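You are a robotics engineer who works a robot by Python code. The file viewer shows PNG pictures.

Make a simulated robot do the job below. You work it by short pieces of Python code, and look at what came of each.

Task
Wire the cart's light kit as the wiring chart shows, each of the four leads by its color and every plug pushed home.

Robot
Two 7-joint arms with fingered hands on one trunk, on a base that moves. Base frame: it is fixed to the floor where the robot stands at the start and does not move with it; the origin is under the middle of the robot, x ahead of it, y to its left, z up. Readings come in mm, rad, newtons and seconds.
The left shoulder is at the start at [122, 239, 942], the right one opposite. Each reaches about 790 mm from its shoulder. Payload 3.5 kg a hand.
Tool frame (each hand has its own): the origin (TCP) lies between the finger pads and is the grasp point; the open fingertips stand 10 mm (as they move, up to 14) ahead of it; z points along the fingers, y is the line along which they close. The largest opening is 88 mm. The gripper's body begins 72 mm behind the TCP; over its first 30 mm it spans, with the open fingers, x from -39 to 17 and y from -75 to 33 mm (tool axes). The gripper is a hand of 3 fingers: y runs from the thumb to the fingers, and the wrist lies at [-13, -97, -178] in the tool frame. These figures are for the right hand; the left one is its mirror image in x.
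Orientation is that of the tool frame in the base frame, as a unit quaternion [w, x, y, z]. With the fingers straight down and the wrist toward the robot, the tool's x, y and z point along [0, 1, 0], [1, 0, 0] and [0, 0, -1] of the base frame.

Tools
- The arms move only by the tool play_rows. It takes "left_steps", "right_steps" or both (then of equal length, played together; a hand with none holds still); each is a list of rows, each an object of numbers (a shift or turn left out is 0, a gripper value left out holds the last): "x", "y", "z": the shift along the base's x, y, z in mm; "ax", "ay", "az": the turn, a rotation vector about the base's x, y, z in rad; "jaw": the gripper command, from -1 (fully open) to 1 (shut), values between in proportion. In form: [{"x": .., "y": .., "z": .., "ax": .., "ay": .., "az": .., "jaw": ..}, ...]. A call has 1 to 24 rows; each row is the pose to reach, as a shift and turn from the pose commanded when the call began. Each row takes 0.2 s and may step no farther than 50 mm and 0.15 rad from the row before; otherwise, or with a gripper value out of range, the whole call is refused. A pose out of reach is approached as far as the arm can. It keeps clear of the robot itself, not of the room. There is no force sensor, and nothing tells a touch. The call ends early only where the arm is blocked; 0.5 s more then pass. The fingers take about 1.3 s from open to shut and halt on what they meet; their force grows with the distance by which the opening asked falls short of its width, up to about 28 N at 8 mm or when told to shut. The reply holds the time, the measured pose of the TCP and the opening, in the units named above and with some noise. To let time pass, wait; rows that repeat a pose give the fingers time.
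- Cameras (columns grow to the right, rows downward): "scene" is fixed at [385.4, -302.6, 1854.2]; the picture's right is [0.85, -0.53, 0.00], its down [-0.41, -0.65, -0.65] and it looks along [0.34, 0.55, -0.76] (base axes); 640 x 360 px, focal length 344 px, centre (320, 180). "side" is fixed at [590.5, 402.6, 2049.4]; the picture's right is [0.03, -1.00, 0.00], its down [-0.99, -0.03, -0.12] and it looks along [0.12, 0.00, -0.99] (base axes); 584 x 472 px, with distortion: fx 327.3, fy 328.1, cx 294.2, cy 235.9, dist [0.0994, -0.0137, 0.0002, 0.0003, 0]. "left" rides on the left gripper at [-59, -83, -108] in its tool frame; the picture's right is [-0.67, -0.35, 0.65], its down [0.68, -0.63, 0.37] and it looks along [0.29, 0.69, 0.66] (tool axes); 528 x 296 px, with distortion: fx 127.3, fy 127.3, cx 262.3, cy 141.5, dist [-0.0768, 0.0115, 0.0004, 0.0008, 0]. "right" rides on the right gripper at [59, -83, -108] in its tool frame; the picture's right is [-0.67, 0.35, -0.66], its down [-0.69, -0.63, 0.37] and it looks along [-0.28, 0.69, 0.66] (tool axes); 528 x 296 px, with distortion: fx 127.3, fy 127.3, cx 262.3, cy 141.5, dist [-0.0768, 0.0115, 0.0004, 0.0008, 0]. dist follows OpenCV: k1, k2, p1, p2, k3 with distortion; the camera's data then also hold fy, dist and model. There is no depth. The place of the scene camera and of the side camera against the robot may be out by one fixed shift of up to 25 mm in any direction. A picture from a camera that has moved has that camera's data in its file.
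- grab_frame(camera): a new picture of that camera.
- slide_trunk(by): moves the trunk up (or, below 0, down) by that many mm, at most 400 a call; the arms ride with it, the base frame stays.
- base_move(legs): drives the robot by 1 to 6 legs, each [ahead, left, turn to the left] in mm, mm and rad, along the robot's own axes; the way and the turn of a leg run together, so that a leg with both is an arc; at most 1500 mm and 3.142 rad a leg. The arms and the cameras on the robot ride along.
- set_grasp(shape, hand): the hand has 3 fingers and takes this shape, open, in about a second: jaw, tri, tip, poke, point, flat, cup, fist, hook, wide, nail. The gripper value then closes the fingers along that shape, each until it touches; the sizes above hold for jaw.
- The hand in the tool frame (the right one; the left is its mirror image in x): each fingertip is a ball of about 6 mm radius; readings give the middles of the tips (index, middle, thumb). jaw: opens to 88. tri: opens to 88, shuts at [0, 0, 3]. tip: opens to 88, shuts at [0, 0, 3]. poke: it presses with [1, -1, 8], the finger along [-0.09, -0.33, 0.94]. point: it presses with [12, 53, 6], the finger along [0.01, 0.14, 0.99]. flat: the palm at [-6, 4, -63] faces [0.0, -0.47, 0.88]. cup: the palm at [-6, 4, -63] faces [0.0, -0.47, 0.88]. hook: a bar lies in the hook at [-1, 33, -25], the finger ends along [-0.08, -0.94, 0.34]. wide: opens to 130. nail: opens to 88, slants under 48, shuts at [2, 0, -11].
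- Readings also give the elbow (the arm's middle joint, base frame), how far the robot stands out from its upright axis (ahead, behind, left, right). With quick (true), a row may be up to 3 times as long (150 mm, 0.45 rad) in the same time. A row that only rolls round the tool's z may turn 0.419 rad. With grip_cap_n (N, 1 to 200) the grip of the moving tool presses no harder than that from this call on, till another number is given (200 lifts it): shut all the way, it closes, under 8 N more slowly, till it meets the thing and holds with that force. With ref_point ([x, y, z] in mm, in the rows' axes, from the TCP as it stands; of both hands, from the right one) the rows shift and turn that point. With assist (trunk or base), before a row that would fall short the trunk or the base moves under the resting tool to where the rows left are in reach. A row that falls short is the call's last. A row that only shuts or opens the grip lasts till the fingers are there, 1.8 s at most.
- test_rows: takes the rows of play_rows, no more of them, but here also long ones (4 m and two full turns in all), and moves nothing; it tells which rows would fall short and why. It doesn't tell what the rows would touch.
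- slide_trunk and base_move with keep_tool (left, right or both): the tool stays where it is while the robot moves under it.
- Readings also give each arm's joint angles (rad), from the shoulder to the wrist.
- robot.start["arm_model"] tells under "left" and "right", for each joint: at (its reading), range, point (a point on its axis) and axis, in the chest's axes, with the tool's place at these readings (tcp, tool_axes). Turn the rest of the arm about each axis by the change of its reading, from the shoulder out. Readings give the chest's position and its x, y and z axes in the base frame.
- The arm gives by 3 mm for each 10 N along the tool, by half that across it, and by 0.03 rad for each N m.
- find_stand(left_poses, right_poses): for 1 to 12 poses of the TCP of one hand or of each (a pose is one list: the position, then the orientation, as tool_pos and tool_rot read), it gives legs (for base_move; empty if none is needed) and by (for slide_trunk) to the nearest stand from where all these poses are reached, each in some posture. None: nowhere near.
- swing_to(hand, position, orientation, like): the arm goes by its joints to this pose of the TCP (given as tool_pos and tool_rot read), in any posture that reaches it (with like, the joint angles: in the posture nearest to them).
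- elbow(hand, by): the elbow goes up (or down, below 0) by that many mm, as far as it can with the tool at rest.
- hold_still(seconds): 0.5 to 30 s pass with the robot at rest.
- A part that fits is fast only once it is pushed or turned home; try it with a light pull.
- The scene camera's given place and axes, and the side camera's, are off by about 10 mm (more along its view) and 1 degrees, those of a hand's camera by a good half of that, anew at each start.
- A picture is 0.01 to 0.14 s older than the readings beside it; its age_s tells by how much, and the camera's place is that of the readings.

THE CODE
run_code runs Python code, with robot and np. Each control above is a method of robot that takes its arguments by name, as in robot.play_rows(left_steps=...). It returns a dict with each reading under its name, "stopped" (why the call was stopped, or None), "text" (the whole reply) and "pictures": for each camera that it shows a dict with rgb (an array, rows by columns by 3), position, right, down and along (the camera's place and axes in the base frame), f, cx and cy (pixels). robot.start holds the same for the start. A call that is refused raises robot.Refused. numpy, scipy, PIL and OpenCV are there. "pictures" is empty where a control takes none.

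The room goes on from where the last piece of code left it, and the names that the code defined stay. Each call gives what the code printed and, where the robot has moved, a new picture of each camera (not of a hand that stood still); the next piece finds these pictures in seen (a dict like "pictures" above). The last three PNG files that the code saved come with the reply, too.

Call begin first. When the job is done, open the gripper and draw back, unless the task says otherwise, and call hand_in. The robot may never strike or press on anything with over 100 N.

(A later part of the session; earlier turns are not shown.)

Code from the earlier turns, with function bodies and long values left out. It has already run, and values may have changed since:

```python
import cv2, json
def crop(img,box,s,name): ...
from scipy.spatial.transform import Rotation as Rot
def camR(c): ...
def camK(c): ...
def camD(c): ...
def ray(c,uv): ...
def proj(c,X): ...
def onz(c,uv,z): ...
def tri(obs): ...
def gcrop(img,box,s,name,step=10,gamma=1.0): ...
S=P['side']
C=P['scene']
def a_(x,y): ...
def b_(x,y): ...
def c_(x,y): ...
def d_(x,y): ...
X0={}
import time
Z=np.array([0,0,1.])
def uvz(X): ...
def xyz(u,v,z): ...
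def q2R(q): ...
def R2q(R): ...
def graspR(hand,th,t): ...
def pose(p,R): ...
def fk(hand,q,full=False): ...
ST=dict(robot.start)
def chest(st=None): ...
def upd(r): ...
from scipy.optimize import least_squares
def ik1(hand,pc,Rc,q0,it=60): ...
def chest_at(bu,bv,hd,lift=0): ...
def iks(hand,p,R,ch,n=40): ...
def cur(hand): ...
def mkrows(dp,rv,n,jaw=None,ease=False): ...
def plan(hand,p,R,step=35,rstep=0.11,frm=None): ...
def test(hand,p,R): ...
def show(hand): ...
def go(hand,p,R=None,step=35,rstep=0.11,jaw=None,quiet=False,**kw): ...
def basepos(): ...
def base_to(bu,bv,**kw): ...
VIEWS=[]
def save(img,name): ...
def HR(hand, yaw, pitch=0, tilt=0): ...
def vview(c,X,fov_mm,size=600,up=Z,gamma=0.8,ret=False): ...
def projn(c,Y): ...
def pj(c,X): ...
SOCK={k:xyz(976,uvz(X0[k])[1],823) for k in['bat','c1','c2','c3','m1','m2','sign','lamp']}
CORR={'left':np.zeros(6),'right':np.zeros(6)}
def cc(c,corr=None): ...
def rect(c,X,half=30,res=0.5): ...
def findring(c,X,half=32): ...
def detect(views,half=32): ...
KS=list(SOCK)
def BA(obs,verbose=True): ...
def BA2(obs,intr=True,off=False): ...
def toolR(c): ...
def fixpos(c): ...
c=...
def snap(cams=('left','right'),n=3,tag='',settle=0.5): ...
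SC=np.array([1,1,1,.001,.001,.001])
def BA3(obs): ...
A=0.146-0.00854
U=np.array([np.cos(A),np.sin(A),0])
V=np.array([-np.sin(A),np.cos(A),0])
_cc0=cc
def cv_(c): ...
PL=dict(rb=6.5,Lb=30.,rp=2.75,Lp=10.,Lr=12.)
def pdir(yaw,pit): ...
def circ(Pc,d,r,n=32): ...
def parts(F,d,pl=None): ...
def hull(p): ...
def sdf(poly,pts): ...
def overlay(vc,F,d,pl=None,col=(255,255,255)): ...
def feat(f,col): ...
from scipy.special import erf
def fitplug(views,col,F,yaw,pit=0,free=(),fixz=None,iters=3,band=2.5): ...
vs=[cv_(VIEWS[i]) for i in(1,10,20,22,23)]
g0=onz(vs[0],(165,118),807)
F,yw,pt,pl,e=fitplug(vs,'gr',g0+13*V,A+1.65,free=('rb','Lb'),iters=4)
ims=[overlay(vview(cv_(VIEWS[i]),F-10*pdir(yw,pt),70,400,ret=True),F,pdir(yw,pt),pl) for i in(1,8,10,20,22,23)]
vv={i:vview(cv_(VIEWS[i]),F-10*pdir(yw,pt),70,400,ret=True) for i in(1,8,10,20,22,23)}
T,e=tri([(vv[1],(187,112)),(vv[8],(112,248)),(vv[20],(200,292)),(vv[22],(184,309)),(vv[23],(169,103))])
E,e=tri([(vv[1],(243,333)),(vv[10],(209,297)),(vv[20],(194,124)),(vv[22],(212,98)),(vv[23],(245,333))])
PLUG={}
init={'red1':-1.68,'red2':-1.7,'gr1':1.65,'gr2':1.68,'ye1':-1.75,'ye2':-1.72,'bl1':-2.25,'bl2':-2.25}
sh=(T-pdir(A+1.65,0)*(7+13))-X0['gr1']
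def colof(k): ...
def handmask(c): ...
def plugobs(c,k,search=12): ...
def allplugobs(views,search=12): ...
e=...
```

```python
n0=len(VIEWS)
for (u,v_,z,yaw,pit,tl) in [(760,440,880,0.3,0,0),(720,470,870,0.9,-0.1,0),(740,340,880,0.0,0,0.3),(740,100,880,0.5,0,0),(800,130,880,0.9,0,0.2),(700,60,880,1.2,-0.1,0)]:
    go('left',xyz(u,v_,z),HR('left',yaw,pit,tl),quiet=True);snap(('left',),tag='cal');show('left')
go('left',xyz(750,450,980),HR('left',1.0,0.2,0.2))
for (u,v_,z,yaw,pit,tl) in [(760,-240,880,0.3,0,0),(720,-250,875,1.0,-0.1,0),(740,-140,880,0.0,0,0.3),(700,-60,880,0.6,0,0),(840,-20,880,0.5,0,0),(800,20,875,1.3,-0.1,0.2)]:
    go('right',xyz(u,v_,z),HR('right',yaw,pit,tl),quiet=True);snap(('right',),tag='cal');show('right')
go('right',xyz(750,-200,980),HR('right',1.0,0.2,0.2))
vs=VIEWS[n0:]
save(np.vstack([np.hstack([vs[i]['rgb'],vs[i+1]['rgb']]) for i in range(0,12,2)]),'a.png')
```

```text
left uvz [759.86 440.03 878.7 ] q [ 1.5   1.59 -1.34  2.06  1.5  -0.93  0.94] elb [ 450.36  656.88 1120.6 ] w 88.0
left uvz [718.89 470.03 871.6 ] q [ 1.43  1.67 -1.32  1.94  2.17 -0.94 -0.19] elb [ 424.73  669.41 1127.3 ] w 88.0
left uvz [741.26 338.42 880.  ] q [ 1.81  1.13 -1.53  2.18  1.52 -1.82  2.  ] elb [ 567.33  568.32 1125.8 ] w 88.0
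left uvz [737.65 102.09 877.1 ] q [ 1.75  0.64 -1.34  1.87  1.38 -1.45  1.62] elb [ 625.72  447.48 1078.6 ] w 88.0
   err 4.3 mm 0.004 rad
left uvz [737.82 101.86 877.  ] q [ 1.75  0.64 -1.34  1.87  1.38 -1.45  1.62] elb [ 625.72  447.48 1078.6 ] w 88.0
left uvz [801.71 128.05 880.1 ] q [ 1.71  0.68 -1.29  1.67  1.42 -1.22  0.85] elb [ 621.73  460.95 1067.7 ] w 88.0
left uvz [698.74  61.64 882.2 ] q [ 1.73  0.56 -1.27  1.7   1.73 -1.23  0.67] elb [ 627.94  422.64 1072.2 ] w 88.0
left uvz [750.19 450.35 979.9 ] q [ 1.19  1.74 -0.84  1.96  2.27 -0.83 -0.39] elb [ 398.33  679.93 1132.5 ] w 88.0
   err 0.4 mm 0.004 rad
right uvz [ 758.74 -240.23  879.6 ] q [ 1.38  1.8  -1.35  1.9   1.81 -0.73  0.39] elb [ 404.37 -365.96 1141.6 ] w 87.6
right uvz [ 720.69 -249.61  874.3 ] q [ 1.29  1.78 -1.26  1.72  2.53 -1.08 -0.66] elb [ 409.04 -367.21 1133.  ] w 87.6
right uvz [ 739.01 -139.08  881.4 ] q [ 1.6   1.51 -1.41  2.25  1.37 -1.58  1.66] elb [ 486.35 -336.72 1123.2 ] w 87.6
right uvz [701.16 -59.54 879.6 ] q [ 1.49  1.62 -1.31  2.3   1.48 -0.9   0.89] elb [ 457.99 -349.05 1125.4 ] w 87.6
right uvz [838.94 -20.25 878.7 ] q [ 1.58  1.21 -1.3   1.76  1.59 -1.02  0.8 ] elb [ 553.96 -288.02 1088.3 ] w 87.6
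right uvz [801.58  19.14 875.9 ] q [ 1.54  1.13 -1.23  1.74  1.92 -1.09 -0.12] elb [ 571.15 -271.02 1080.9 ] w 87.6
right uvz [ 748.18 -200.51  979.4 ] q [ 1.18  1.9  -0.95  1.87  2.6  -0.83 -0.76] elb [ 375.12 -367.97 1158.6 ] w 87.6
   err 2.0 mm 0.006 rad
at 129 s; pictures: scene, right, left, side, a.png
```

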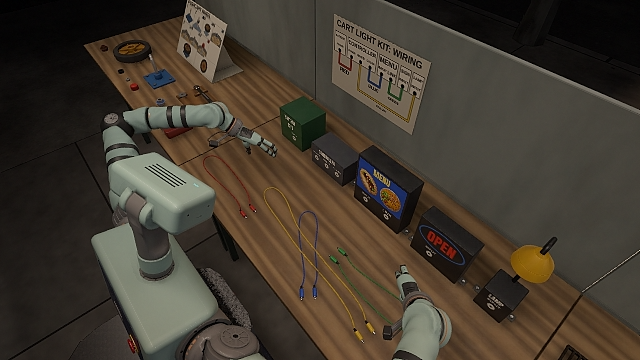

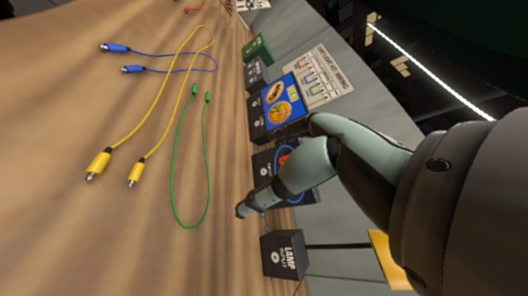

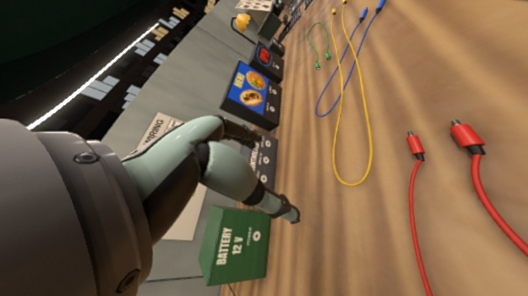

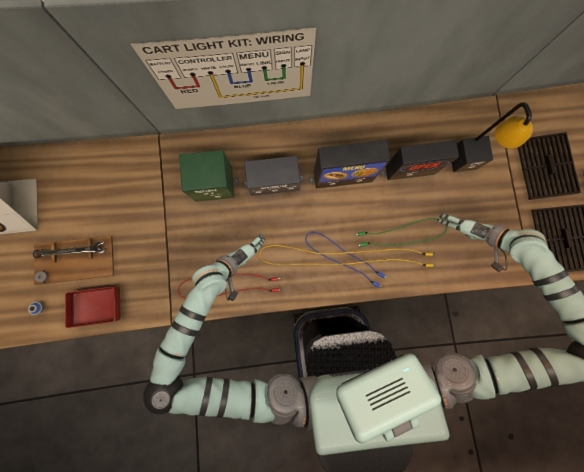

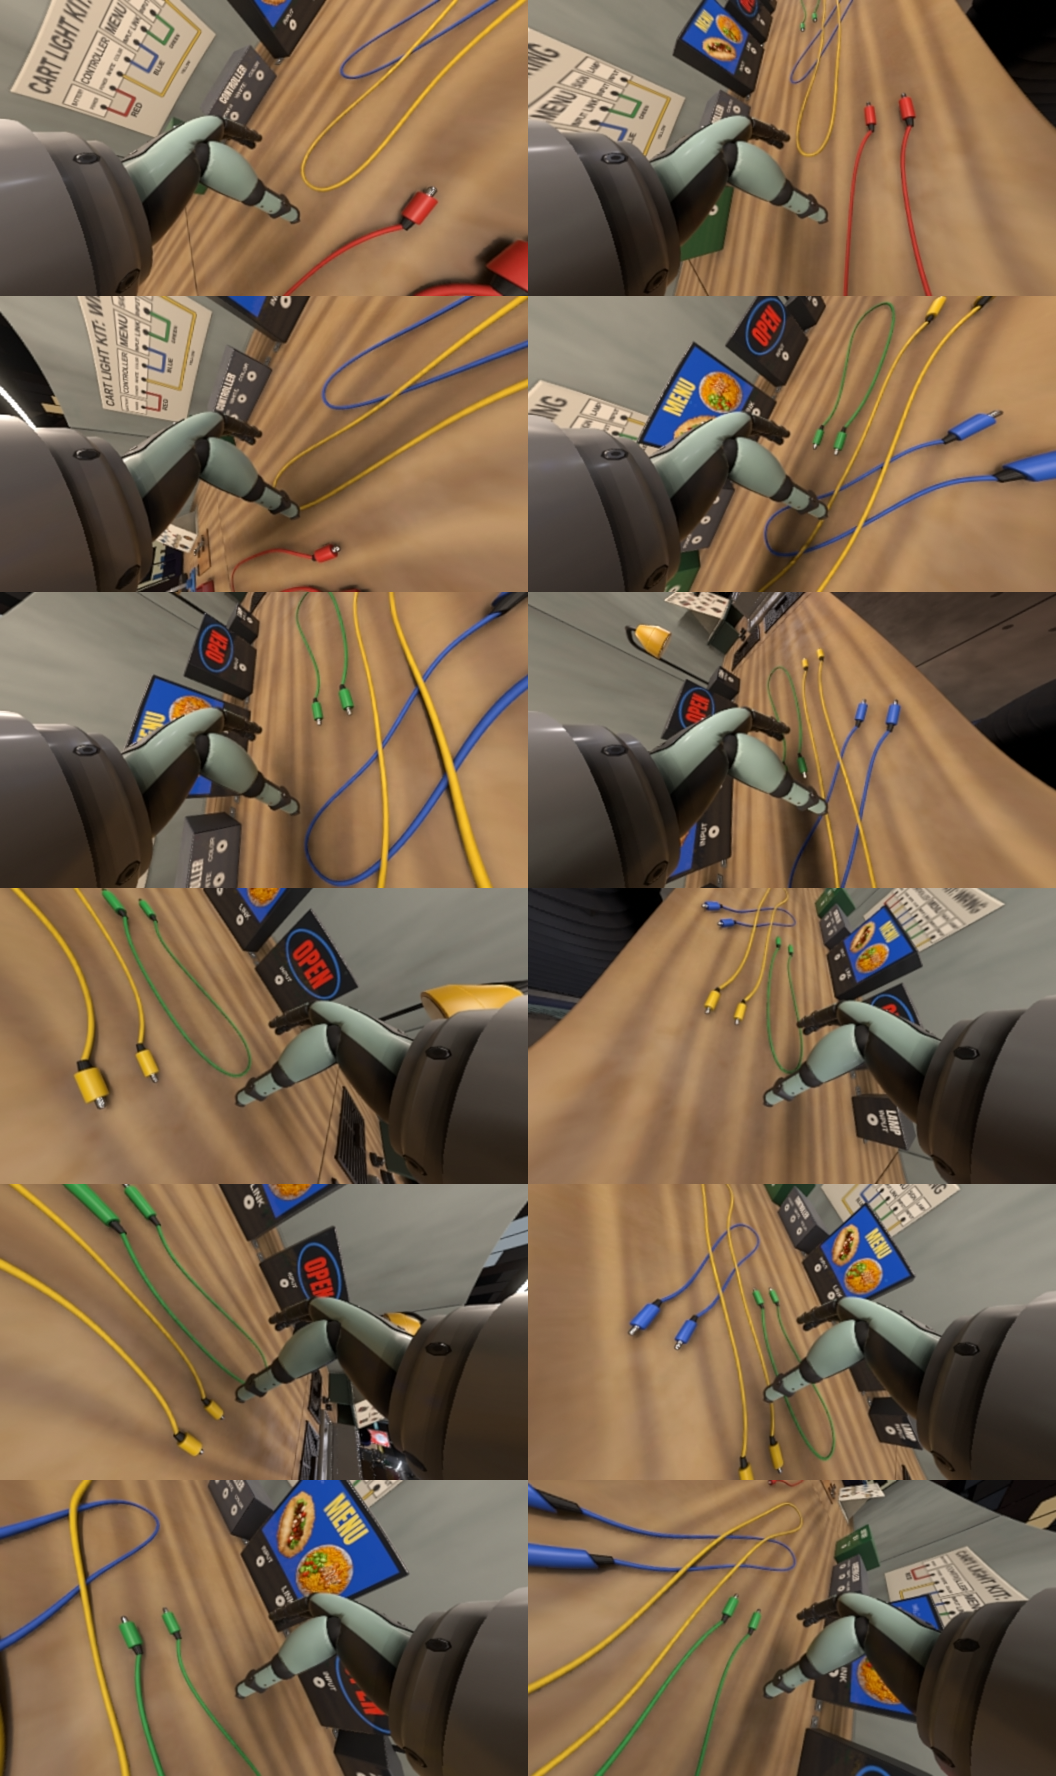

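```python
from scipy.sparse import lil_matrix
INTR={'left':np.zeros(4),'right':np.zeros(4)}
def cc(c,corr=None,intr=None):
    d=_cc0(c,corr);j=INTR[c['cam']] if intr is None else intr
    d['f']=c['f']+j[0];d['fy']=c['fy']+j[0];d['cx']=c['cx']+j[1];d['cy']=c['cy']+j[2];d['dist']=c['dist']+np.array([j[3]*.001,0,0,0,0]);return d
def BA4(obs,intr_sd=2.0):
    ids=sorted(set(o['id'] for o in obs));ii={a:i for i,a in enumerate(ids)};ks=KS+list(PLUG);N=20+3*len(ks)
    grp={a:[o for o in obs if o['id']==a] for a in ids}
    X00=np.array([SOCK[k] for k in KS]+[PLUG[k]['C'] for k in PLUG])
    def res(x):
        Xs=x[20:N].reshape(-1,3);nz=x[N:].reshape(-1,6);r=[]
        for a in ids:
            c=VIEWS[a];j=0 if c['cam']=='left' else 1
            d=cc(c,(x[6*j:6*j+6]+nz[ii[a]])*SC,x[12+4*j:16+4*j])
            r.append(((pj(d,Xs[[ks.index(o['k']) for o in grp[a]]])-[o['uv'] for o in grp[a]])/np.array([[0.07 if o['k'] in SOCK else 0.3] for o in grp[a]])).ravel())
        return np.r_[np.concatenate(r),x[:12]/np.array([6,6,6,12,12,12]*2),x[12:20]/intr_sd,(nz/np.array([.45,.45,.45,.8,.8,.8])).ravel(),(Xs[:8,2]-Xs[:8,2].mean())/0.1,(Xs[8:,2]-Xs[8:,2].mean())/0.2,(Xs-X00).ravel()/50]
    s=least_squares(res,np.r_[CORR['left']/SC,CORR['right']/SC,INTR['left'],INTR['right'],X00.ravel(),np.zeros(6*len(ids))],loss='soft_l1',f_scale=1.5,max_nfev=25);x=s.x
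    CORR['left']=x[:6]*SC;CORR['right']=x[6:12]*SC;INTR['left']=x[12:16];INTR['right']=x[16:20];Xs=x[20:N].reshape(-1,3)
    for i,k in enumerate(ks):
        if k in SOCK: SOCK[k]=Xs[i]
        else: PLUG[k]['C']=Xs[i]
    sd=np.sqrt(np.diag(np.linalg.inv(s.jac.T@s.jac)))
    oo=[o for a in ids for o in grp[a]];r=s.fun[:2*len(obs)].reshape(-1,2);m=np.array([o['k'] in SOCK for o in oo])
    print('rms sock',np.sqrt((r[m]**2).mean())*.07,'plug',np.sqrt((r[~m]**2).mean())*.3,m.sum(),(~m).sum());print(x[:20],'\nsd',sd[:20],'\nnoise',x[N:].reshape(-1,6).std(0));print(np.array([uvz(a) for a in Xs]).T)
    for a in ids: VIEWS[a]['nz']=x[N:].reshape(-1,6)[ii[a]]*SC
CAL=VIEWS[:25]+VIEWS[n0:]
for it in range(2):
    PO=allplugobs(CAL,25 if it==0 else 8)
    for k in PLUG:
        ob=[o for o in PO if o['k']==k]
        if ob: Xs=np.array([onz(cv_(VIEWS[o['id']]),o['uv'],808.5) for o in ob]);PLUG[k]['C']=np.median(Xs,0);print(k,uvz(PLUG[k]['C']),len(ob),Xs.std(0))
OBS=[o for o in detect(CAL,22) if o['rms']<0.16]
t0=time.time();BA4(OBS+allplugobs(CAL,6));print(time.time()-t0)
```

```text
red1 [647.94 391.36 808.5 ] 4 [0.95 0.75 0.  ]
red2 [607.5  391.55 808.5 ] 1 [0. 0. 0.]
gr1 [777.85  49.95 808.5 ] 12 [0.92 2.73 0.  ]
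gr2 [737.94  46.46 808.5 ] 7 [0.61 0.96 0.  ]
ye1 [ 675.14 -181.7   808.5 ] 4 [0.6  0.95 0.  ]
ye2 [ 635.42 -176.96  808.5 ] 4 [0.71 1.3  0.  ]
bl1 [620.14   0.47 808.5 ] 4 [0.88 0.46 0.  ]
bl2 [588.61  23.19 808.5 ] 3 [1.33 0.55 0.  ]
red1 [648.   391.42 808.5 ] 4 [0.98 0.73 0.  ]
red2 [607.48 391.44 808.5 ] 1 [0. 0. 0.]
gr1 [777.71  50.1  808.5 ] 12 [0.93 2.69 0.  ]
gr2 [738.01  46.89 808.5 ] 8 [0.71 1.33 0.  ]
ye1 [ 675.61 -181.12  808.5 ] 5 [0.58 1.07 0.  ]
ye2 [ 636.05 -176.3   808.5 ] 3 [0.69 1.43 0.  ]
bl1 [620.2    0.59 808.5 ] 4 [0.92 0.48 0.  ]
bl2 [588.76  23.33 808.5 ] 3 [1.25 0.47 0.  ]
rms sock 0.025502038660440162 plug 0.2263827667423533 104 39
[-4.7  -2.38  7.09  4.07 -0.05 -1.56 -2.88  1.28  3.37 -6.8   9.43 -3.75  0.02 -0.49 -0.32 -0.06  0.12 -0.71 -0.78  0.28] 
sd [0.41 0.42 0.53 1.2  1.52 0.46 0.4  0.37 0.55 1.2  1.85 0.44 0.19 0.25 0.21 0.31 0.24 0.28 0.2  0.39] 
noise [0.32 0.4  0.27 0.35 0.34 0.57]
[[ 970.5   970.27  970.22  970.12  970.02  969.96  969.82  970.12  648.04  608.28  777.5   737.51  674.92  635.35  619.84  587.94]
 [ 564.4   414.37  354.33  294.42  139.37   39.1  -145.92 -366.23  391.65  392.24   50.94   47.27 -180.24 -175.25    1.28   24.15]
 [ 845.26  845.29  845.28  845.28  845.24  845.23  845.25  845.3   809.27  809.26  809.21  809.34  809.27  809.31  809.25  809.21]]
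68.7054181098938
at 129 s; pictures: none, as the robot has not moved
```

```python
PO=allplugobs(CAL,6)
ims=[]
for k in PLUG:
    ids=[o['id'] for o in sorted(PO,key=lambda o:o['D']) if o['k']==k][:6];vs=[cv_(VIEWS[i]) for i in ids];p=PLUG[k]
    F,yw,pt,pl,e=fitplug(vs,colof(k),p['C']+13*pdir(p['yaw'],0),p['yaw'],free=('rb','Lb') if len(ids)>2 else (),fixz=809,iters=3)
    Cn=F-pdir(yw,pt)*pl['Lb']/2
    print(k,ids,uvz(Cn),'yaw %.3f pit %.3f rb %.2f Lb %.2f e %.2f'%(yw-A,pt,pl['rb'],pl['Lb'],e));p['yaw']=yw;p['C2']=Cn
    ims.append(overlay(vview(vs[0],Cn,64,320,ret=True),Cn+13*pdir(yw,0),pdir(yw,0)))
save(np.vstack([np.hstack(ims[:4]),np.hstack(ims[4:])]),'a.png')
ims=[]
for i,k in((17,'c1'),(9,'m1'),(10,'sign')):
    im=rect(cv_(VIEWS[i]),SOCK[k]-20*Z,35,0.16)[0];im=np.ascontiguousarray((255*(np.clip(im,0,255)/255)**.7).astype(np.uint8))
    for z in(795,800,805):
        y=int(round((35+SOCK[k][2]-20-z)/.16));cv2.line(im,(0,y),(60,y),(0,255,255),1);cv2.putText(im,str(z),(62,y+4),0,.45,(0,255,255))
    ims.append(im)
save(np.hstack(ims),'b.png')
```

```text
red1 [32, 33, 34, 8] [647.81 391.7  809.03] yaw -1.590 pit -0.000 rb 5.74 Lb 23.74 e 0.16
red2 [33, 8] [608.27 392.02 808.96] yaw -1.589 pit 0.000 rb 6.25 Lb 26.00 e 0.25
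gr1 [23, 1, 42, 43, 36, 35] [777.36  50.79 809.22] yaw 1.660 pit -0.000 rb 5.67 Lb 23.81 e 0.12
gr2 [1, 42, 43, 36, 35, 22] [737.51  47.13 809.4 ] yaw 1.661 pit -0.000 rb 5.79 Lb 22.27 e 0.10
ye1 [38, 40, 39, 41, 37] [ 674.91 -180.27  809.24] yaw -1.697 pit -0.000 rb 5.93 Lb 21.55 e 0.14
ye2 [38, 39, 37] [ 635.25 -174.91  809.02] yaw -1.700 pit -0.000 rb 5.80 Lb 23.13 e 0.17
bl1 [41, 35, 37, 39] [619.62   1.13 809.13] yaw -2.196 pit -0.000 rb 5.75 Lb 21.91 e 0.11
bl2 [41, 37, 39] [588.09  24.45 809.04] yaw -2.189 pit -0.000 rb 5.75 Lb 22.60 e 0.10
at 129 s; pictures: a.png, b.png
```

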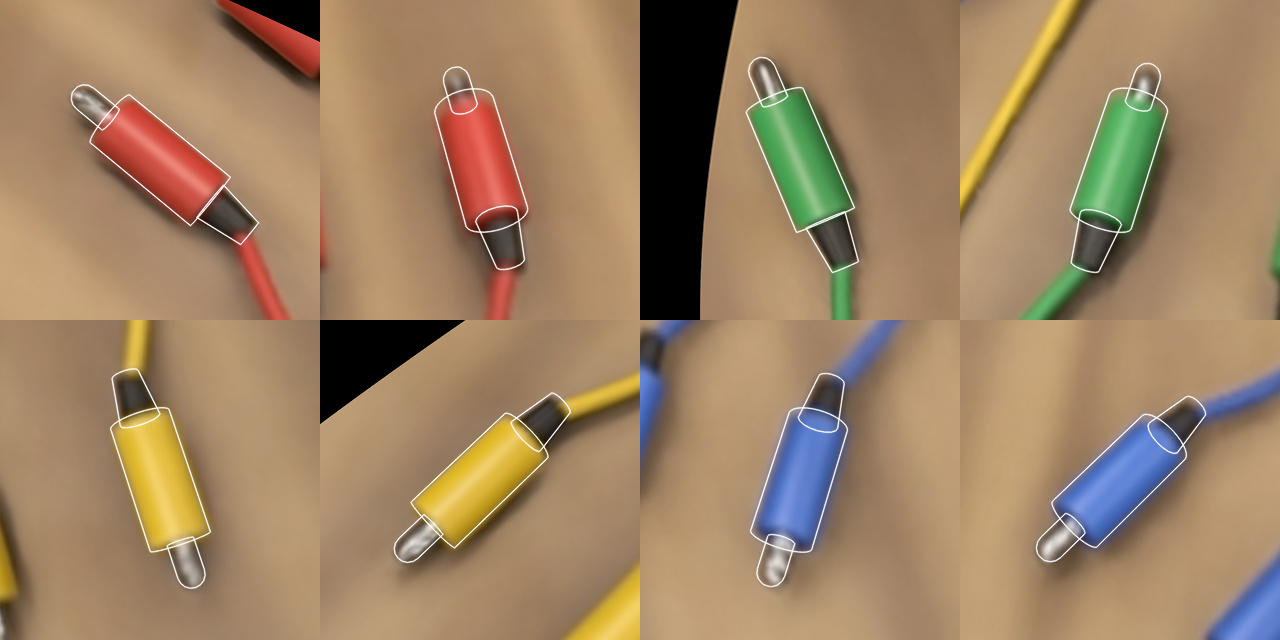

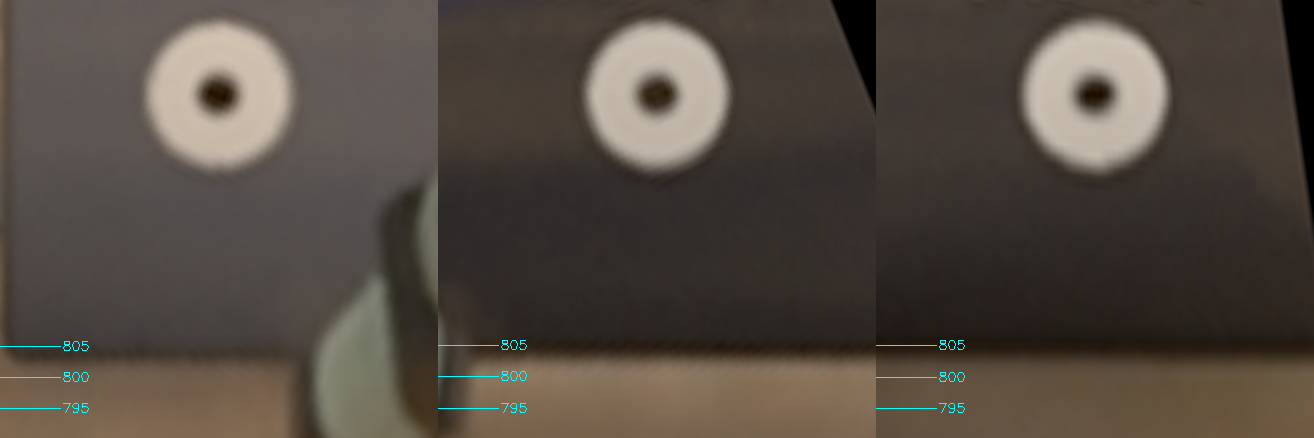

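```python
PL.update(rb=6.0,Lb=25.,Lp=10.,Lr=10.,rp=2.75);TZ=803.
def jawv(w): return float(np.clip(1-2*w/88.,-1,1))
def grip(hand,j,**kw):
    r=upd(robot.play_rows(**{hand+'_steps':[{'jaw':float(j)}]},**kw));print(hand,'w',ST[hand+'_grip_width'],ST[hand+'_fingertips']);return r
for sh in('tri','jaw'):
    upd(robot.set_grasp(shape=sh,hand='left'));print(sh)
    for w in(40,26,12): grip('left',jawv(w))
grip('right',jawv(26));grip('right',jawv(12))
v=snap(tag='closed')
gcrop(v['left']['rgb'],(180,90,330,240),5,'a.png');gcrop(v['right']['rgb'],(200,90,350,240),5,'b.png')
grip('left',jawv(26));grip('right',jawv(26))
```

```text
tri
left w 39.0 [[-6.3, 24.6, 3.4], [7.2, 26.0, 3.7], [-0.6, -26.0, 1.5]]
left w 25.2 [[-7.1, 17.6, 2.6], [6.9, 17.2, 2.8], [0.0, -17.4, 2.6]]
left w 13.0 [[-7.2, 9.0, 3.1], [7.7, 9.8, 1.5], [-0.7, -8.3, 0.6]]
jaw
left w 39.8 [[-5.2, 26.2, 3.0], [8.8, 26.0, 2.7], [0.0, -26.2, 1.8]]
left w 22.7 [[-5.6, 18.9, 4.2], [8.6, 19.4, 3.5], [-0.1, -19.3, 3.2]]
left w 10.8 [[-5.3, 11.9, 4.3], [9.8, 12.9, 2.7], [-0.3, -11.5, 3.2]]
right w 26.9 [[5.1, 16.7, 3.6], [-9.1, 20.5, 3.1], [-0.1, -18.5, 2.3]]
right w 13.1 [[5.1, 9.5, 3.8], [-8.3, 10.7, 2.1], [0.2, -11.3, 2.3]]
left w 23.1 [[-5.1, 19.5, 3.9], [8.9, 18.9, 2.9], [0.4, -18.7, 3.4]]
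right w 26.6 [[5.0, 19.4, 2.7], [-8.8, 18.5, 2.5], [0.4, -20.0, 1.6]]
at 144 s; pictures: scene, right, left, side, a.png, b.png
```

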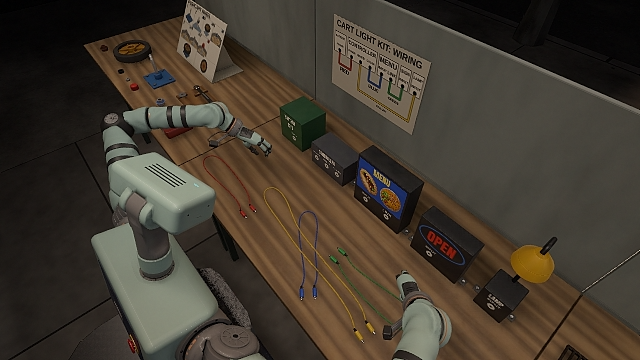

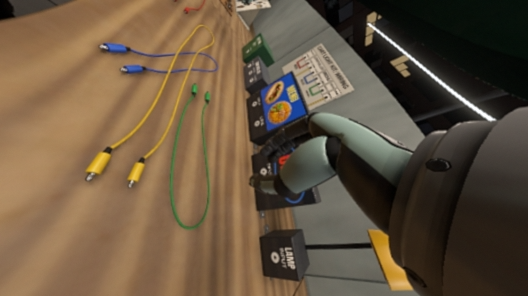

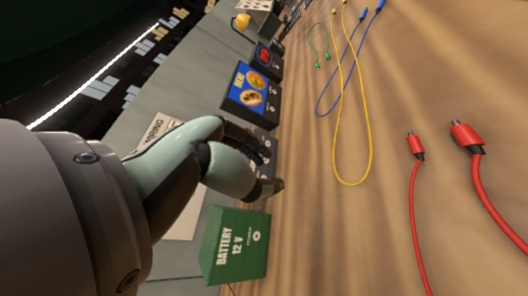

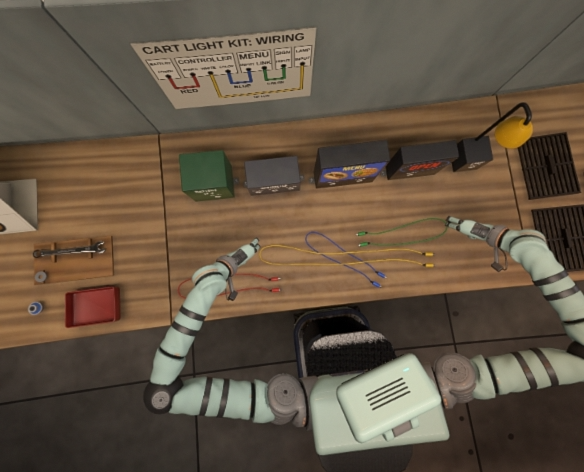

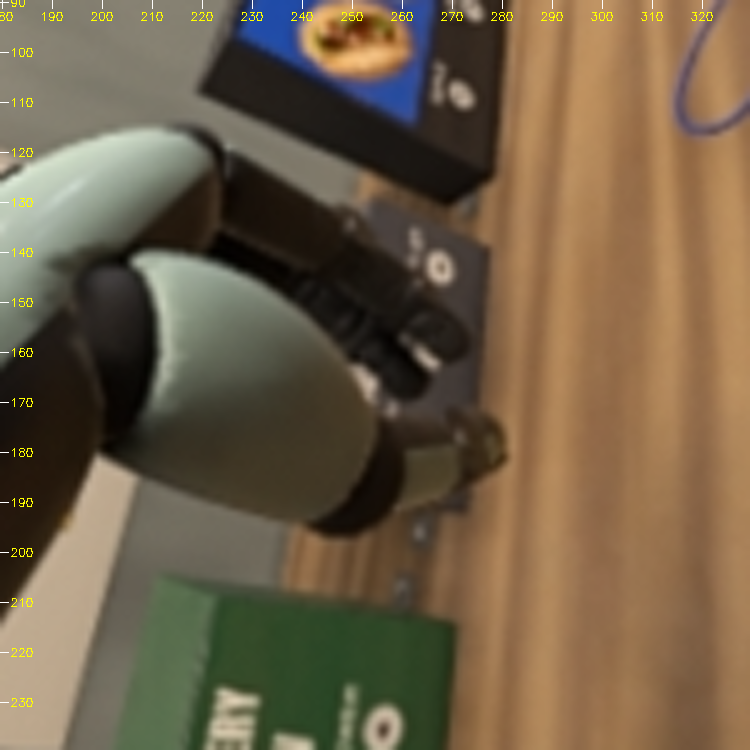

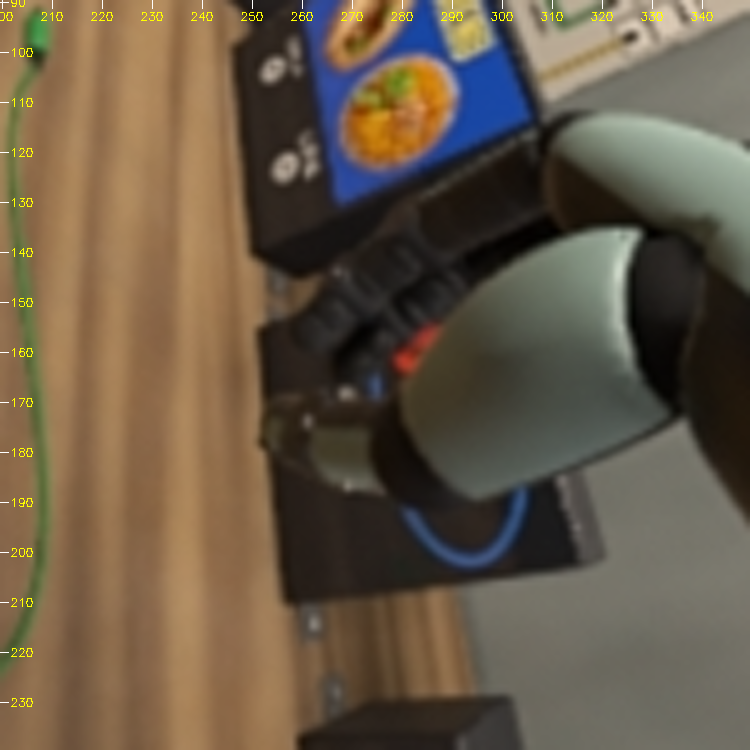

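```python
TILT=0.35
def pickpose(hand,k,sC=5.5,dz=0.):
    p=PLUG[k];R=graspR(hand,p['yaw'],TILT);d=pdir(p['yaw'],0);Cn=np.array(p.get('C2',p['C']))
    low=3.5*np.cos(TILT)+5*np.sin(TILT)+6
    X=Cn-d*sC;X[2]=TZ+low+dz;return X,R
go('right',xyz(720,-60,1020),HR('right',1.0,0.2,0.2))
go('left',xyz(740,400,1020),HR('left',0.6,0.0,0.3))
base_to(205,-210)
X,R=pickpose('left','gr1');print(uvz(X))
print(test('left',X+50*Z,R))
```

```text
right uvz [ 719.52  -58.85 1021.7 ] q [ 1.45  1.73 -0.91  2.19  2.04 -0.9   0.12] elb [ 421.96 -356.28 1150.9 ] w 26.6
   err 2.1 mm 0.006 rad
left uvz [ 738.47  399.98 1019.8 ] q [ 1.64  1.55 -1.    2.16  1.8  -1.43  0.8 ] elb [ 459.66  648.23 1148.4 ] w 23.5
   err 1.5 mm 0.010 rad
base [ 204.26 -212.09    0.02]
[777.85  45.31 814.  ]
every row is in reach
left fingertips at the last pose, as now bent (base frame): [[783.0, 154.0, 859.0], [780.0, 167.0, 865.0], [744.0, 150.0, 862.0]]
at 150 s; pictures: scene, right, left, side
```

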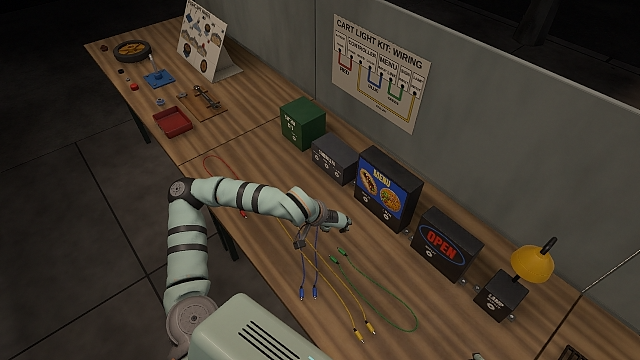

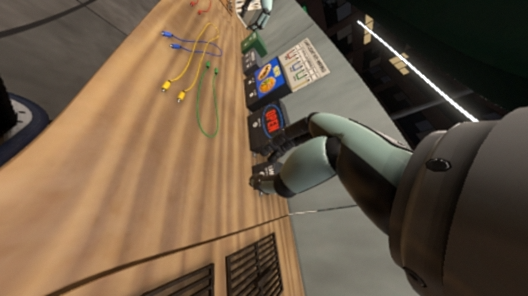

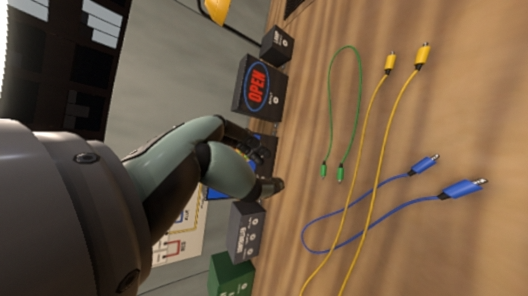

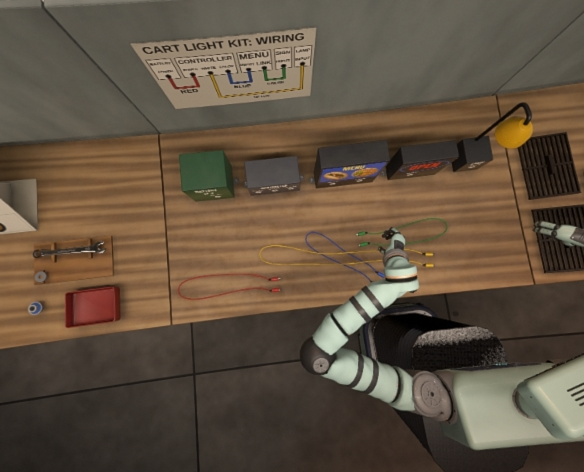

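```python
def check(c):
    d=cv_(c)
    for o in detect([c],25):
        if o['rms']<0.2: print('  ',c['cam'],o['k'],'px',o['uv']-pj(d,SOCK[o['k']]),'mm',uvz(o['X']-SOCK[o['k']]))
    for o in allplugobs([c],15): print('  ',c['cam'],o['k'],'px',o['uv']-pj(d,PLUG[o['k']]['C']),'mm',uvz(onz(d,o['uv'],809.2)-PLUG[o['k']]['C']),round(o['ncc'],2))
grip('left',jawv(28))
go('left',X+60*Z,R)
go('right',xyz(830,-260,900),HR('right',1.0,0.2,0.0))
v=snap();check(v['left']);check(v['right'])
def tips(hand):
    p,R=cur(hand);return np.array(ST[hand+'_fingertips'])@R.T+p
def drawtips(vc,T):
    for t in T:
        q=pj(vc,t);cv2.circle(vc['rgb'],(int(q[0]*16),int(q[1]*16)),int(16*6*vc['f']/np.linalg.norm(t-vc['position'])),(255,255,0),1,cv2.LINE_AA,4)
    return vc['rgb']
ims=[]
for h in v:
    vc=vview(cv_(v[h]),X+30*Z,150,600,ret=True);drawtips(vc,tips('left'));p=PLUG['gr1'];ims.append(overlay(vc,p['C2']+12.5*pdir(p['yaw'],0),pdir(p['yaw'],0)))
save(np.hstack(ims),'a.png')
```

```text
left w 25.4 [[-5.1, 19.5, 3.9], [9.3, 19.7, 2.8], [0.2, -19.9, 3.2]]
left uvz [777.3   45.01 873.9 ] q [ 1.55  1.16 -1.3   1.95  1.42 -1.83  1.73] elb [ 529.07  227.55 1085.7 ] w 25.6
   err 0.6 mm 0.006 rad
right uvz [ 830.73 -257.66  898.9 ] q [ 1.48  0.91 -1.08  1.55  1.76 -0.9   0.16] elb [ 576.24 -590.33 1043.9 ] w 26.9
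   err 2.7 mm 0.003 rad
   left m2 px [0.26 0.12] mm [ 0.    0.07 -0.66]
   left gr1 px [0.17 0.78] mm [-0.99  0.45 -0.01] 0.95
   left gr2 px [0.24 0.9 ] mm [-0.93  0.49 -0.14] 0.95
   right lamp px [-0.23 -0.42] mm [-0.    0.63 -0.21]
   right gr1 px [-0.54 -0.26] mm [-1.43 -0.46 -0.01] 0.87
   right ye1 px [ 0.03 -0.19] mm [-0.09  0.31 -0.07] 0.92
   right bl1 px [-0.2   0.03] mm [-0.09 -0.37 -0.05] 0.9
at 155 s; pictures: scene, right, left, side, a.png
```

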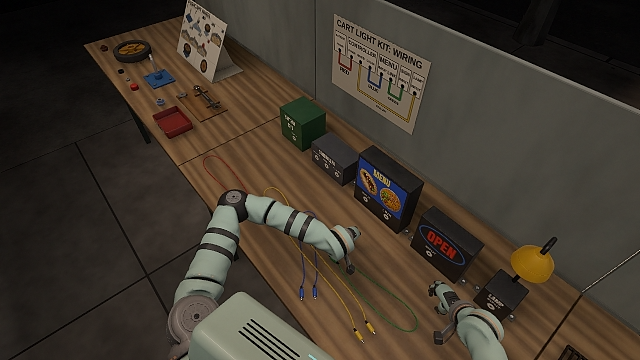

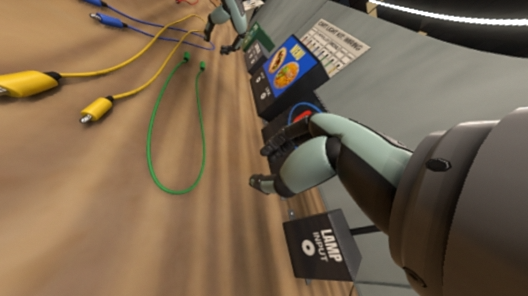

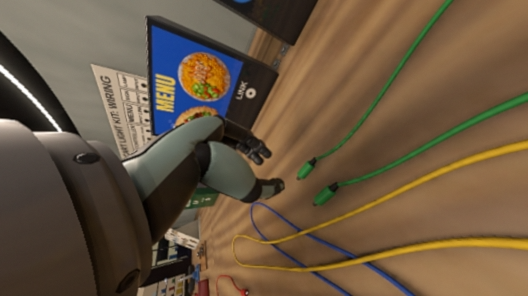

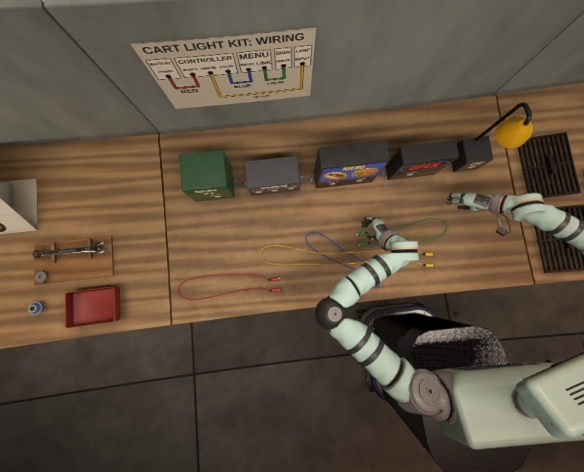

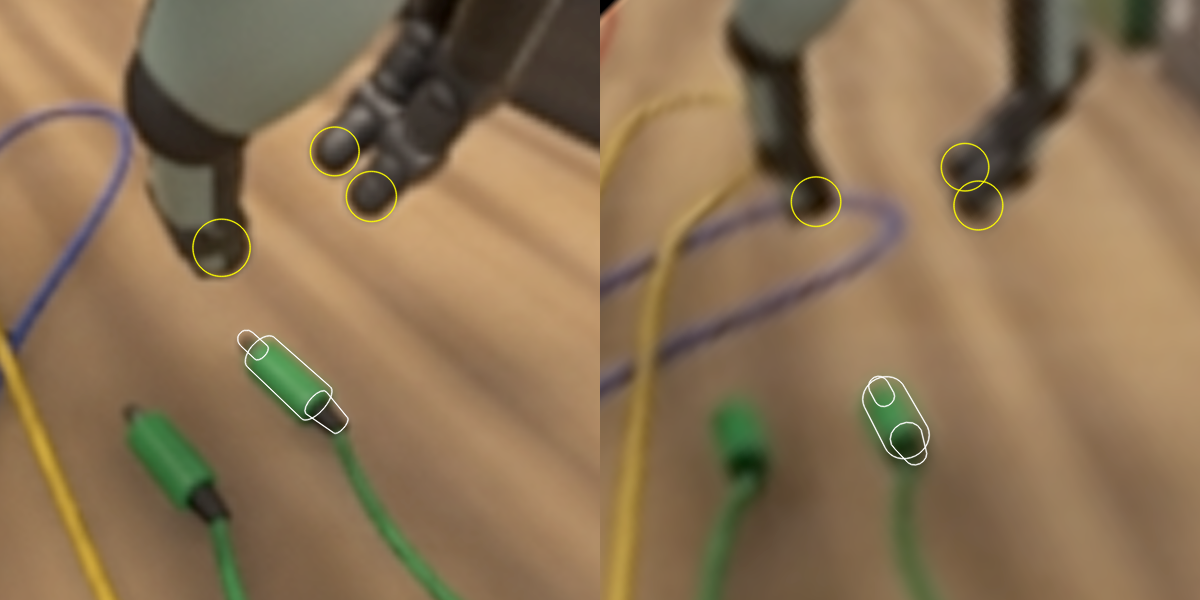

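```python
def fine(hand,X,R,tol=0.6,n=3):
    for i in range(n):
        upd(robot.hold_still(seconds=0.5));p,R1=cur(hand)
        if np.linalg.norm(p-X)<tol and np.linalg.norm(Rot.from_matrix(R@R1.T).as_rotvec())<0.006: break
        go(hand,X,R,quiet=True)
    p,R1=cur(hand);print('fine',uvz(p-X),Rot.from_matrix(R@R1.T).as_rotvec()*1000)
def rel(hand,d,n=1,rv=(0,0,0),**kw):
    return upd(robot.play_rows(**{hand+'_steps':mkrows(np.array(d,float),np.array(rv,float),n)},**kw))
X=X-0.7*U
go('left',X+10*Z,R,step=20);fine('left',X+10*Z,R)
rel('left',-10*Z,3);upd(robot.hold_still(seconds=.5));show('left');print(np.array([uvz(t) for t in tips('left')]))
v0=snap()
grip('left',1.0);upd(robot.hold_still(seconds=.5));show('left');print(np.array([uvz(t) for t in tips('left')]))
v=snap()
ims=[[vview(cv_(w[h]),X,80,450) for h in w] for w in(v0,v)]
save(np.vstack([np.hstack(i) for i in ims]),'a.png')
```

```text
left uvz [778.78  46.22 825.7 ] q [ 1.46  1.12 -1.33  1.91  1.29 -1.75  1.74] elb [ 531.35  224.31 1059.  ] w 25.6
   err 2.5 mm 0.006 rad
fine [0.11 1.63 0.7 ] [-10.61   1.26   0.88]
left uvz [776.69  45.   815.4 ] q [ 1.44  1.1  -1.34  1.91  1.25 -1.75  1.75] elb [ 533.69  225.19 1053.  ] w 25.6
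[[796.43  43.36 810.  ]
 [795.44  56.41 816.09]
 [756.76  44.52 812.43]]
left w 1.6 [[-4.6, 4.2, 4.1], [9.0, 4.9, 2.6], [1.2, -12.9, 3.8]]
left uvz [777.2   45.03 819.5 ] q [ 1.45  1.1  -1.33  1.91  1.26 -1.76  1.75] elb [ 532.57  223.63 1055.1 ] w 0.0
[[777.77  42.21 816.29]
 [777.87  53.17 821.68]
 [772.42  47.85 820.8 ]]
at 164 s; pictures: scene, left, side, a.png
```

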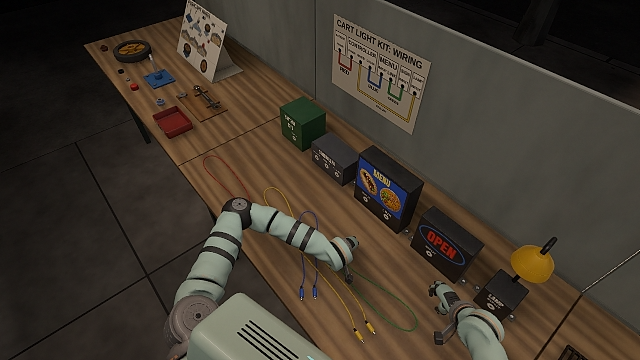

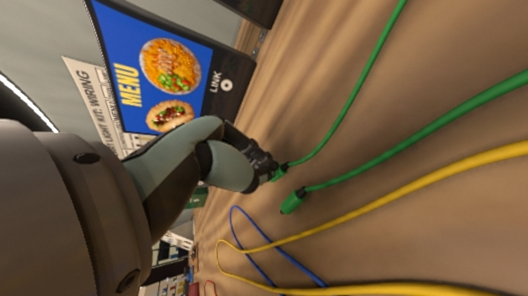

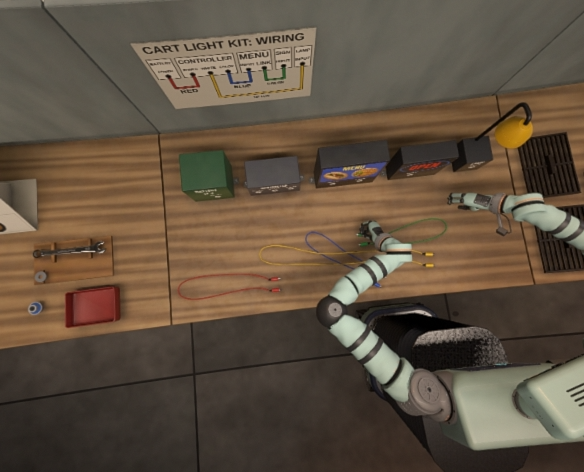

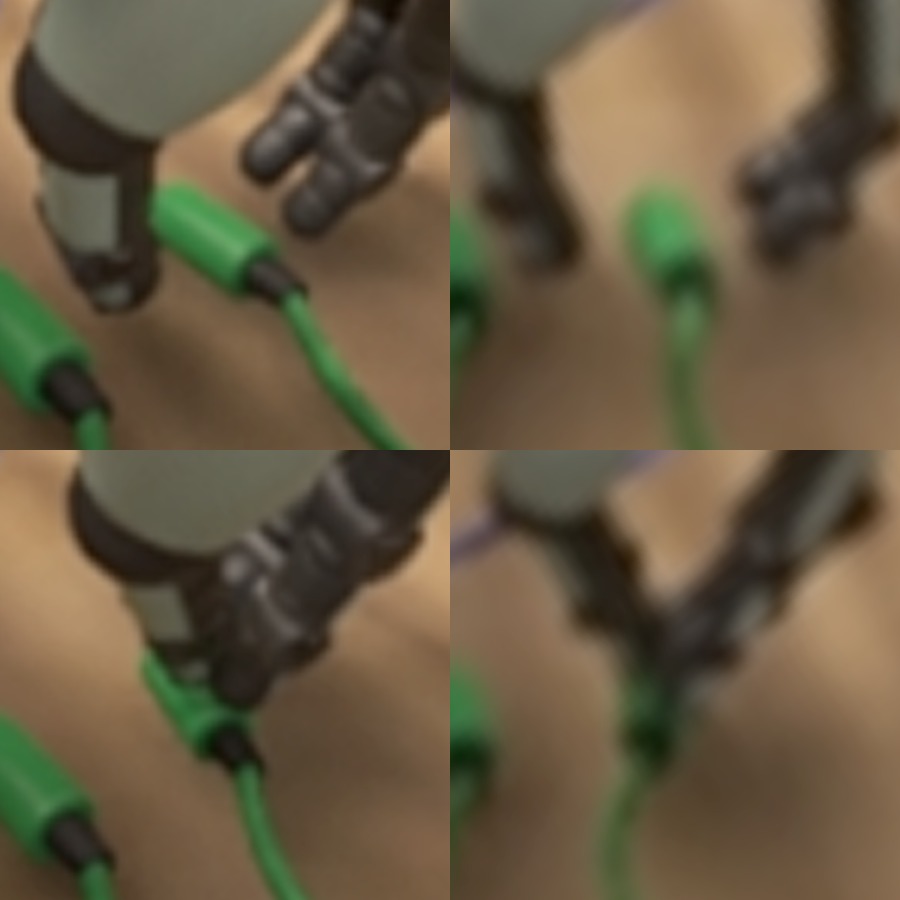

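```python
grip('left',jawv(28));rel('left',70*Z,3)
v=snap(('left',));check(v['left'])
go('left',xyz(900,-60,880),graspR('left',A,0.3))
grip('left',jawv(12))
go('right',xyz(900,-230,930),HR('right',1.3,0.3,-0.3))
v=snap()
p,R=cur('left');c=cv_(v['right']);print(uvz(c['position']))
vc=vview(c,p+R@[15,-30,-80],330,900,ret=True)
def line(vc,a,b,col=(0,255,255)):
    q=pj(vc,np.array([a,b]));cv2.line(vc['rgb'],tuple(np.round(q[0]*16).astype(int)),tuple(np.round(q[1]*16).astype(int)),col,1,cv2.LINE_AA,4)
for y in(-75,33):
    B=[p+R@np.array(a) for a in[(39,y,-72),(-17,y,-72),(-17,y,-102),(39,y,-102)]]
    for i in range(4): line(vc,B[i],B[(i+1)%4],(0,255,255) if y>0 else (255,0,255))
drawtips(vc,tips('left'));save(vc['rgb'],'a.png')
```

```text
left w 28.6 [[-5.8, 20.0, 2.5], [9.1, 20.4, 2.9], [0.6, -21.6, 1.7]]
   left m2 px [0.38 0.05] mm [ 0.   -0.16 -0.89]
   left gr1 px [1.46 3.37] mm [-5.1   1.   -0.01] 0.93
   left gr2 px [-0.09 -0.24] mm [ 0.31  0.   -0.14] 0.96
left uvz [897.71 -56.64 879.8 ] q [ 1.5   0.75 -0.92  0.93  2.22 -1.39 -0.93] elb [ 582.34  133.87 1035.  ] w 28.6
   err 4.1 mm 0.014 rad
left w 12.2 [[-4.8, 6.1, 1.4], [8.7, 8.2, 1.6], [-0.9, -2.9, -0.8]]
right uvz [ 893.01 -234.38  926.5 ] q [ 1.71  0.39 -0.8   0.29  2.51 -1.62 -0.57] elb [ 617.45 -424.51 1065.8 ] w 26.9
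   err 9.0 mm 0.069 rad
time: 174.1
left_tool_pos: [898.0, 68.8, 879.7]
left_tool_rot: [-0.008, 0.987, 0.065, 0.147]
left_grip_width: 12.6
left_shape: jaw
left_fingertips: [[-5.0, 11.1, 3.7], [8.9, 11.6, 3.1], [-0.1, -12.4, 2.4]]
left_joint angles: [1.499, 0.754, -0.923, 0.942, 2.215, -1.391, -0.925]
left_elbow: [560.8, 210.7, 1035.7]
right_tool_pos: [916.7, -109.8, 926.5]
right_tool_rot: [-0.114, 0.067, 0.98, 0.15]
right_grip_width: 26.9
right_shape: jaw
right_fingertips: [[5.0, 19.4, 2.7], [-8.8, 18.5, 2.5], [0.4, -20.0, 1.6]]
right_joint angles: [1.707, 0.386, -0.796, 0.293, 2.508, -1.625, -0.574]
right_elbow: [669.8, -335.9, 1065.8]
right hand out of reach, approached as far as the arm can: row 5 (row 5: the arm is stretched; short by 12.0 mm and 0.07 rad)
right joints allow a turn about the tool's z of: [0.0, 0.0]
trunk travel left (down, up): [-152.0, 302.0]
robot x, y, heading: [231.3, -181.9, 0.159]
stands out: [754.0, 253.0, 415.0, 304.0]
chest position: [277.7, -173.7, 1070.3]
chest axes: [[0.9588, 0.1464, -0.2435], [-0.1512, 0.9885, -0.0009], [0.2406, 0.0377, 0.9699]]
Traceback (most recent call last):
  File "code30", line 6, in <module>
    go('right',xyz(900,-230,930),HR('right',1.3,0.3,-0.3))
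    ~~^^^^^^^^^^^^^^^^^^^^^^^^^^^^^^^^^^^^^^^^^^^^^^^^^^^^
  File "code7", line 29, in go
    if e>8 or r.get('stopped'): print(r['text']); raise RuntimeError('move fell short')
                                                  ^^^^^^^^^^^^^^^^^^^^^^^^^^^^^^^^^^^^^
RuntimeError: move fell short
at 174 s; pictures: scene, right, left, side
```

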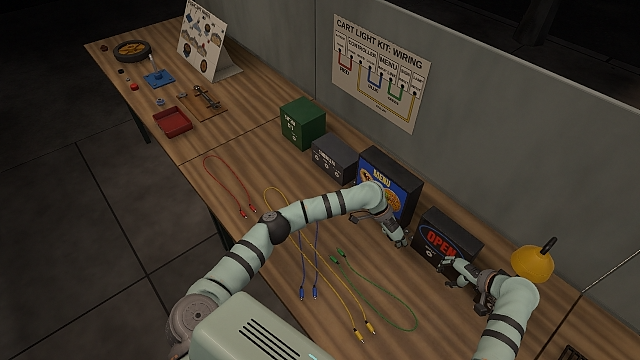

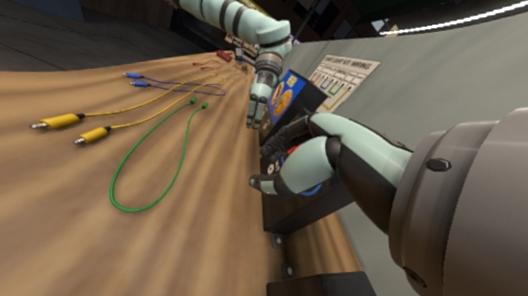

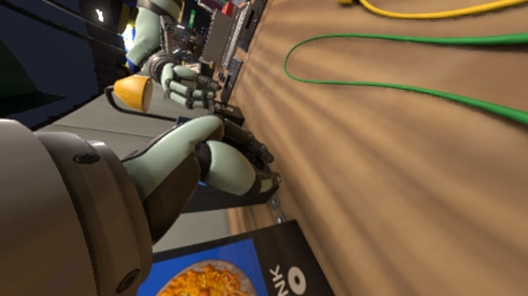

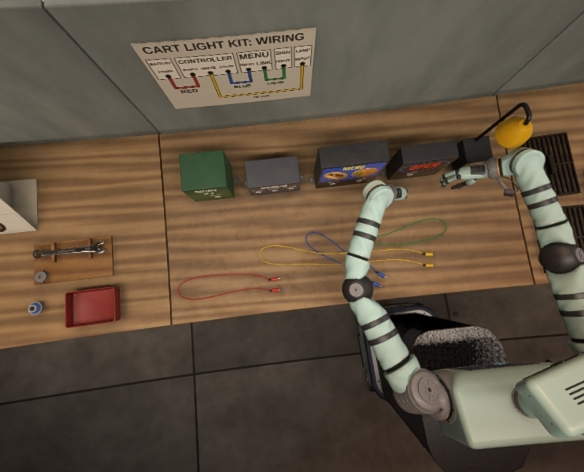

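```python
p,R=cur('right');print('wrist',uvz(p+R@[-13,-97,-178]))
v1=snap(settle=0)
rel('right',-80*U-20*Z,4);show('right')
s=robot.grab_frame(camera='scene')['pictures']['scene'];s2=robot.grab_frame(camera='side')['pictures']['side']
a=np.hstack([gcrop(seen['scene']['rgb'],(470,220,590,330),4,None),gcrop(s['rgb'],(470,220,590,330),4,None),gcrop(C['rgb'],(470,220,590,330),4,None)])
b=np.hstack([gcrop(seen['side']['rgb'],(450,90,570,200),4,None),gcrop(s2['rgb'],(450,90,570,200),4,None),gcrop(S['rgb'],(450,90,570,200),4,None)])
save(np.vstack([a,b]),'a.png')
save(vview(cv_(v1['left']),xyz(960,-370,1060),400,700),'b.png')
```

```text
wrist [ 905.09 -385.52 1061.68]
right uvz [ 805.65 -235.32  905.3 ] q [ 1.38  0.74 -0.84  1.28  2.3  -1.26 -0.25] elb [ 586.17 -554.35 1004.3 ] w 26.9
at 175 s; pictures: scene, right, side, a.png, b.png
```

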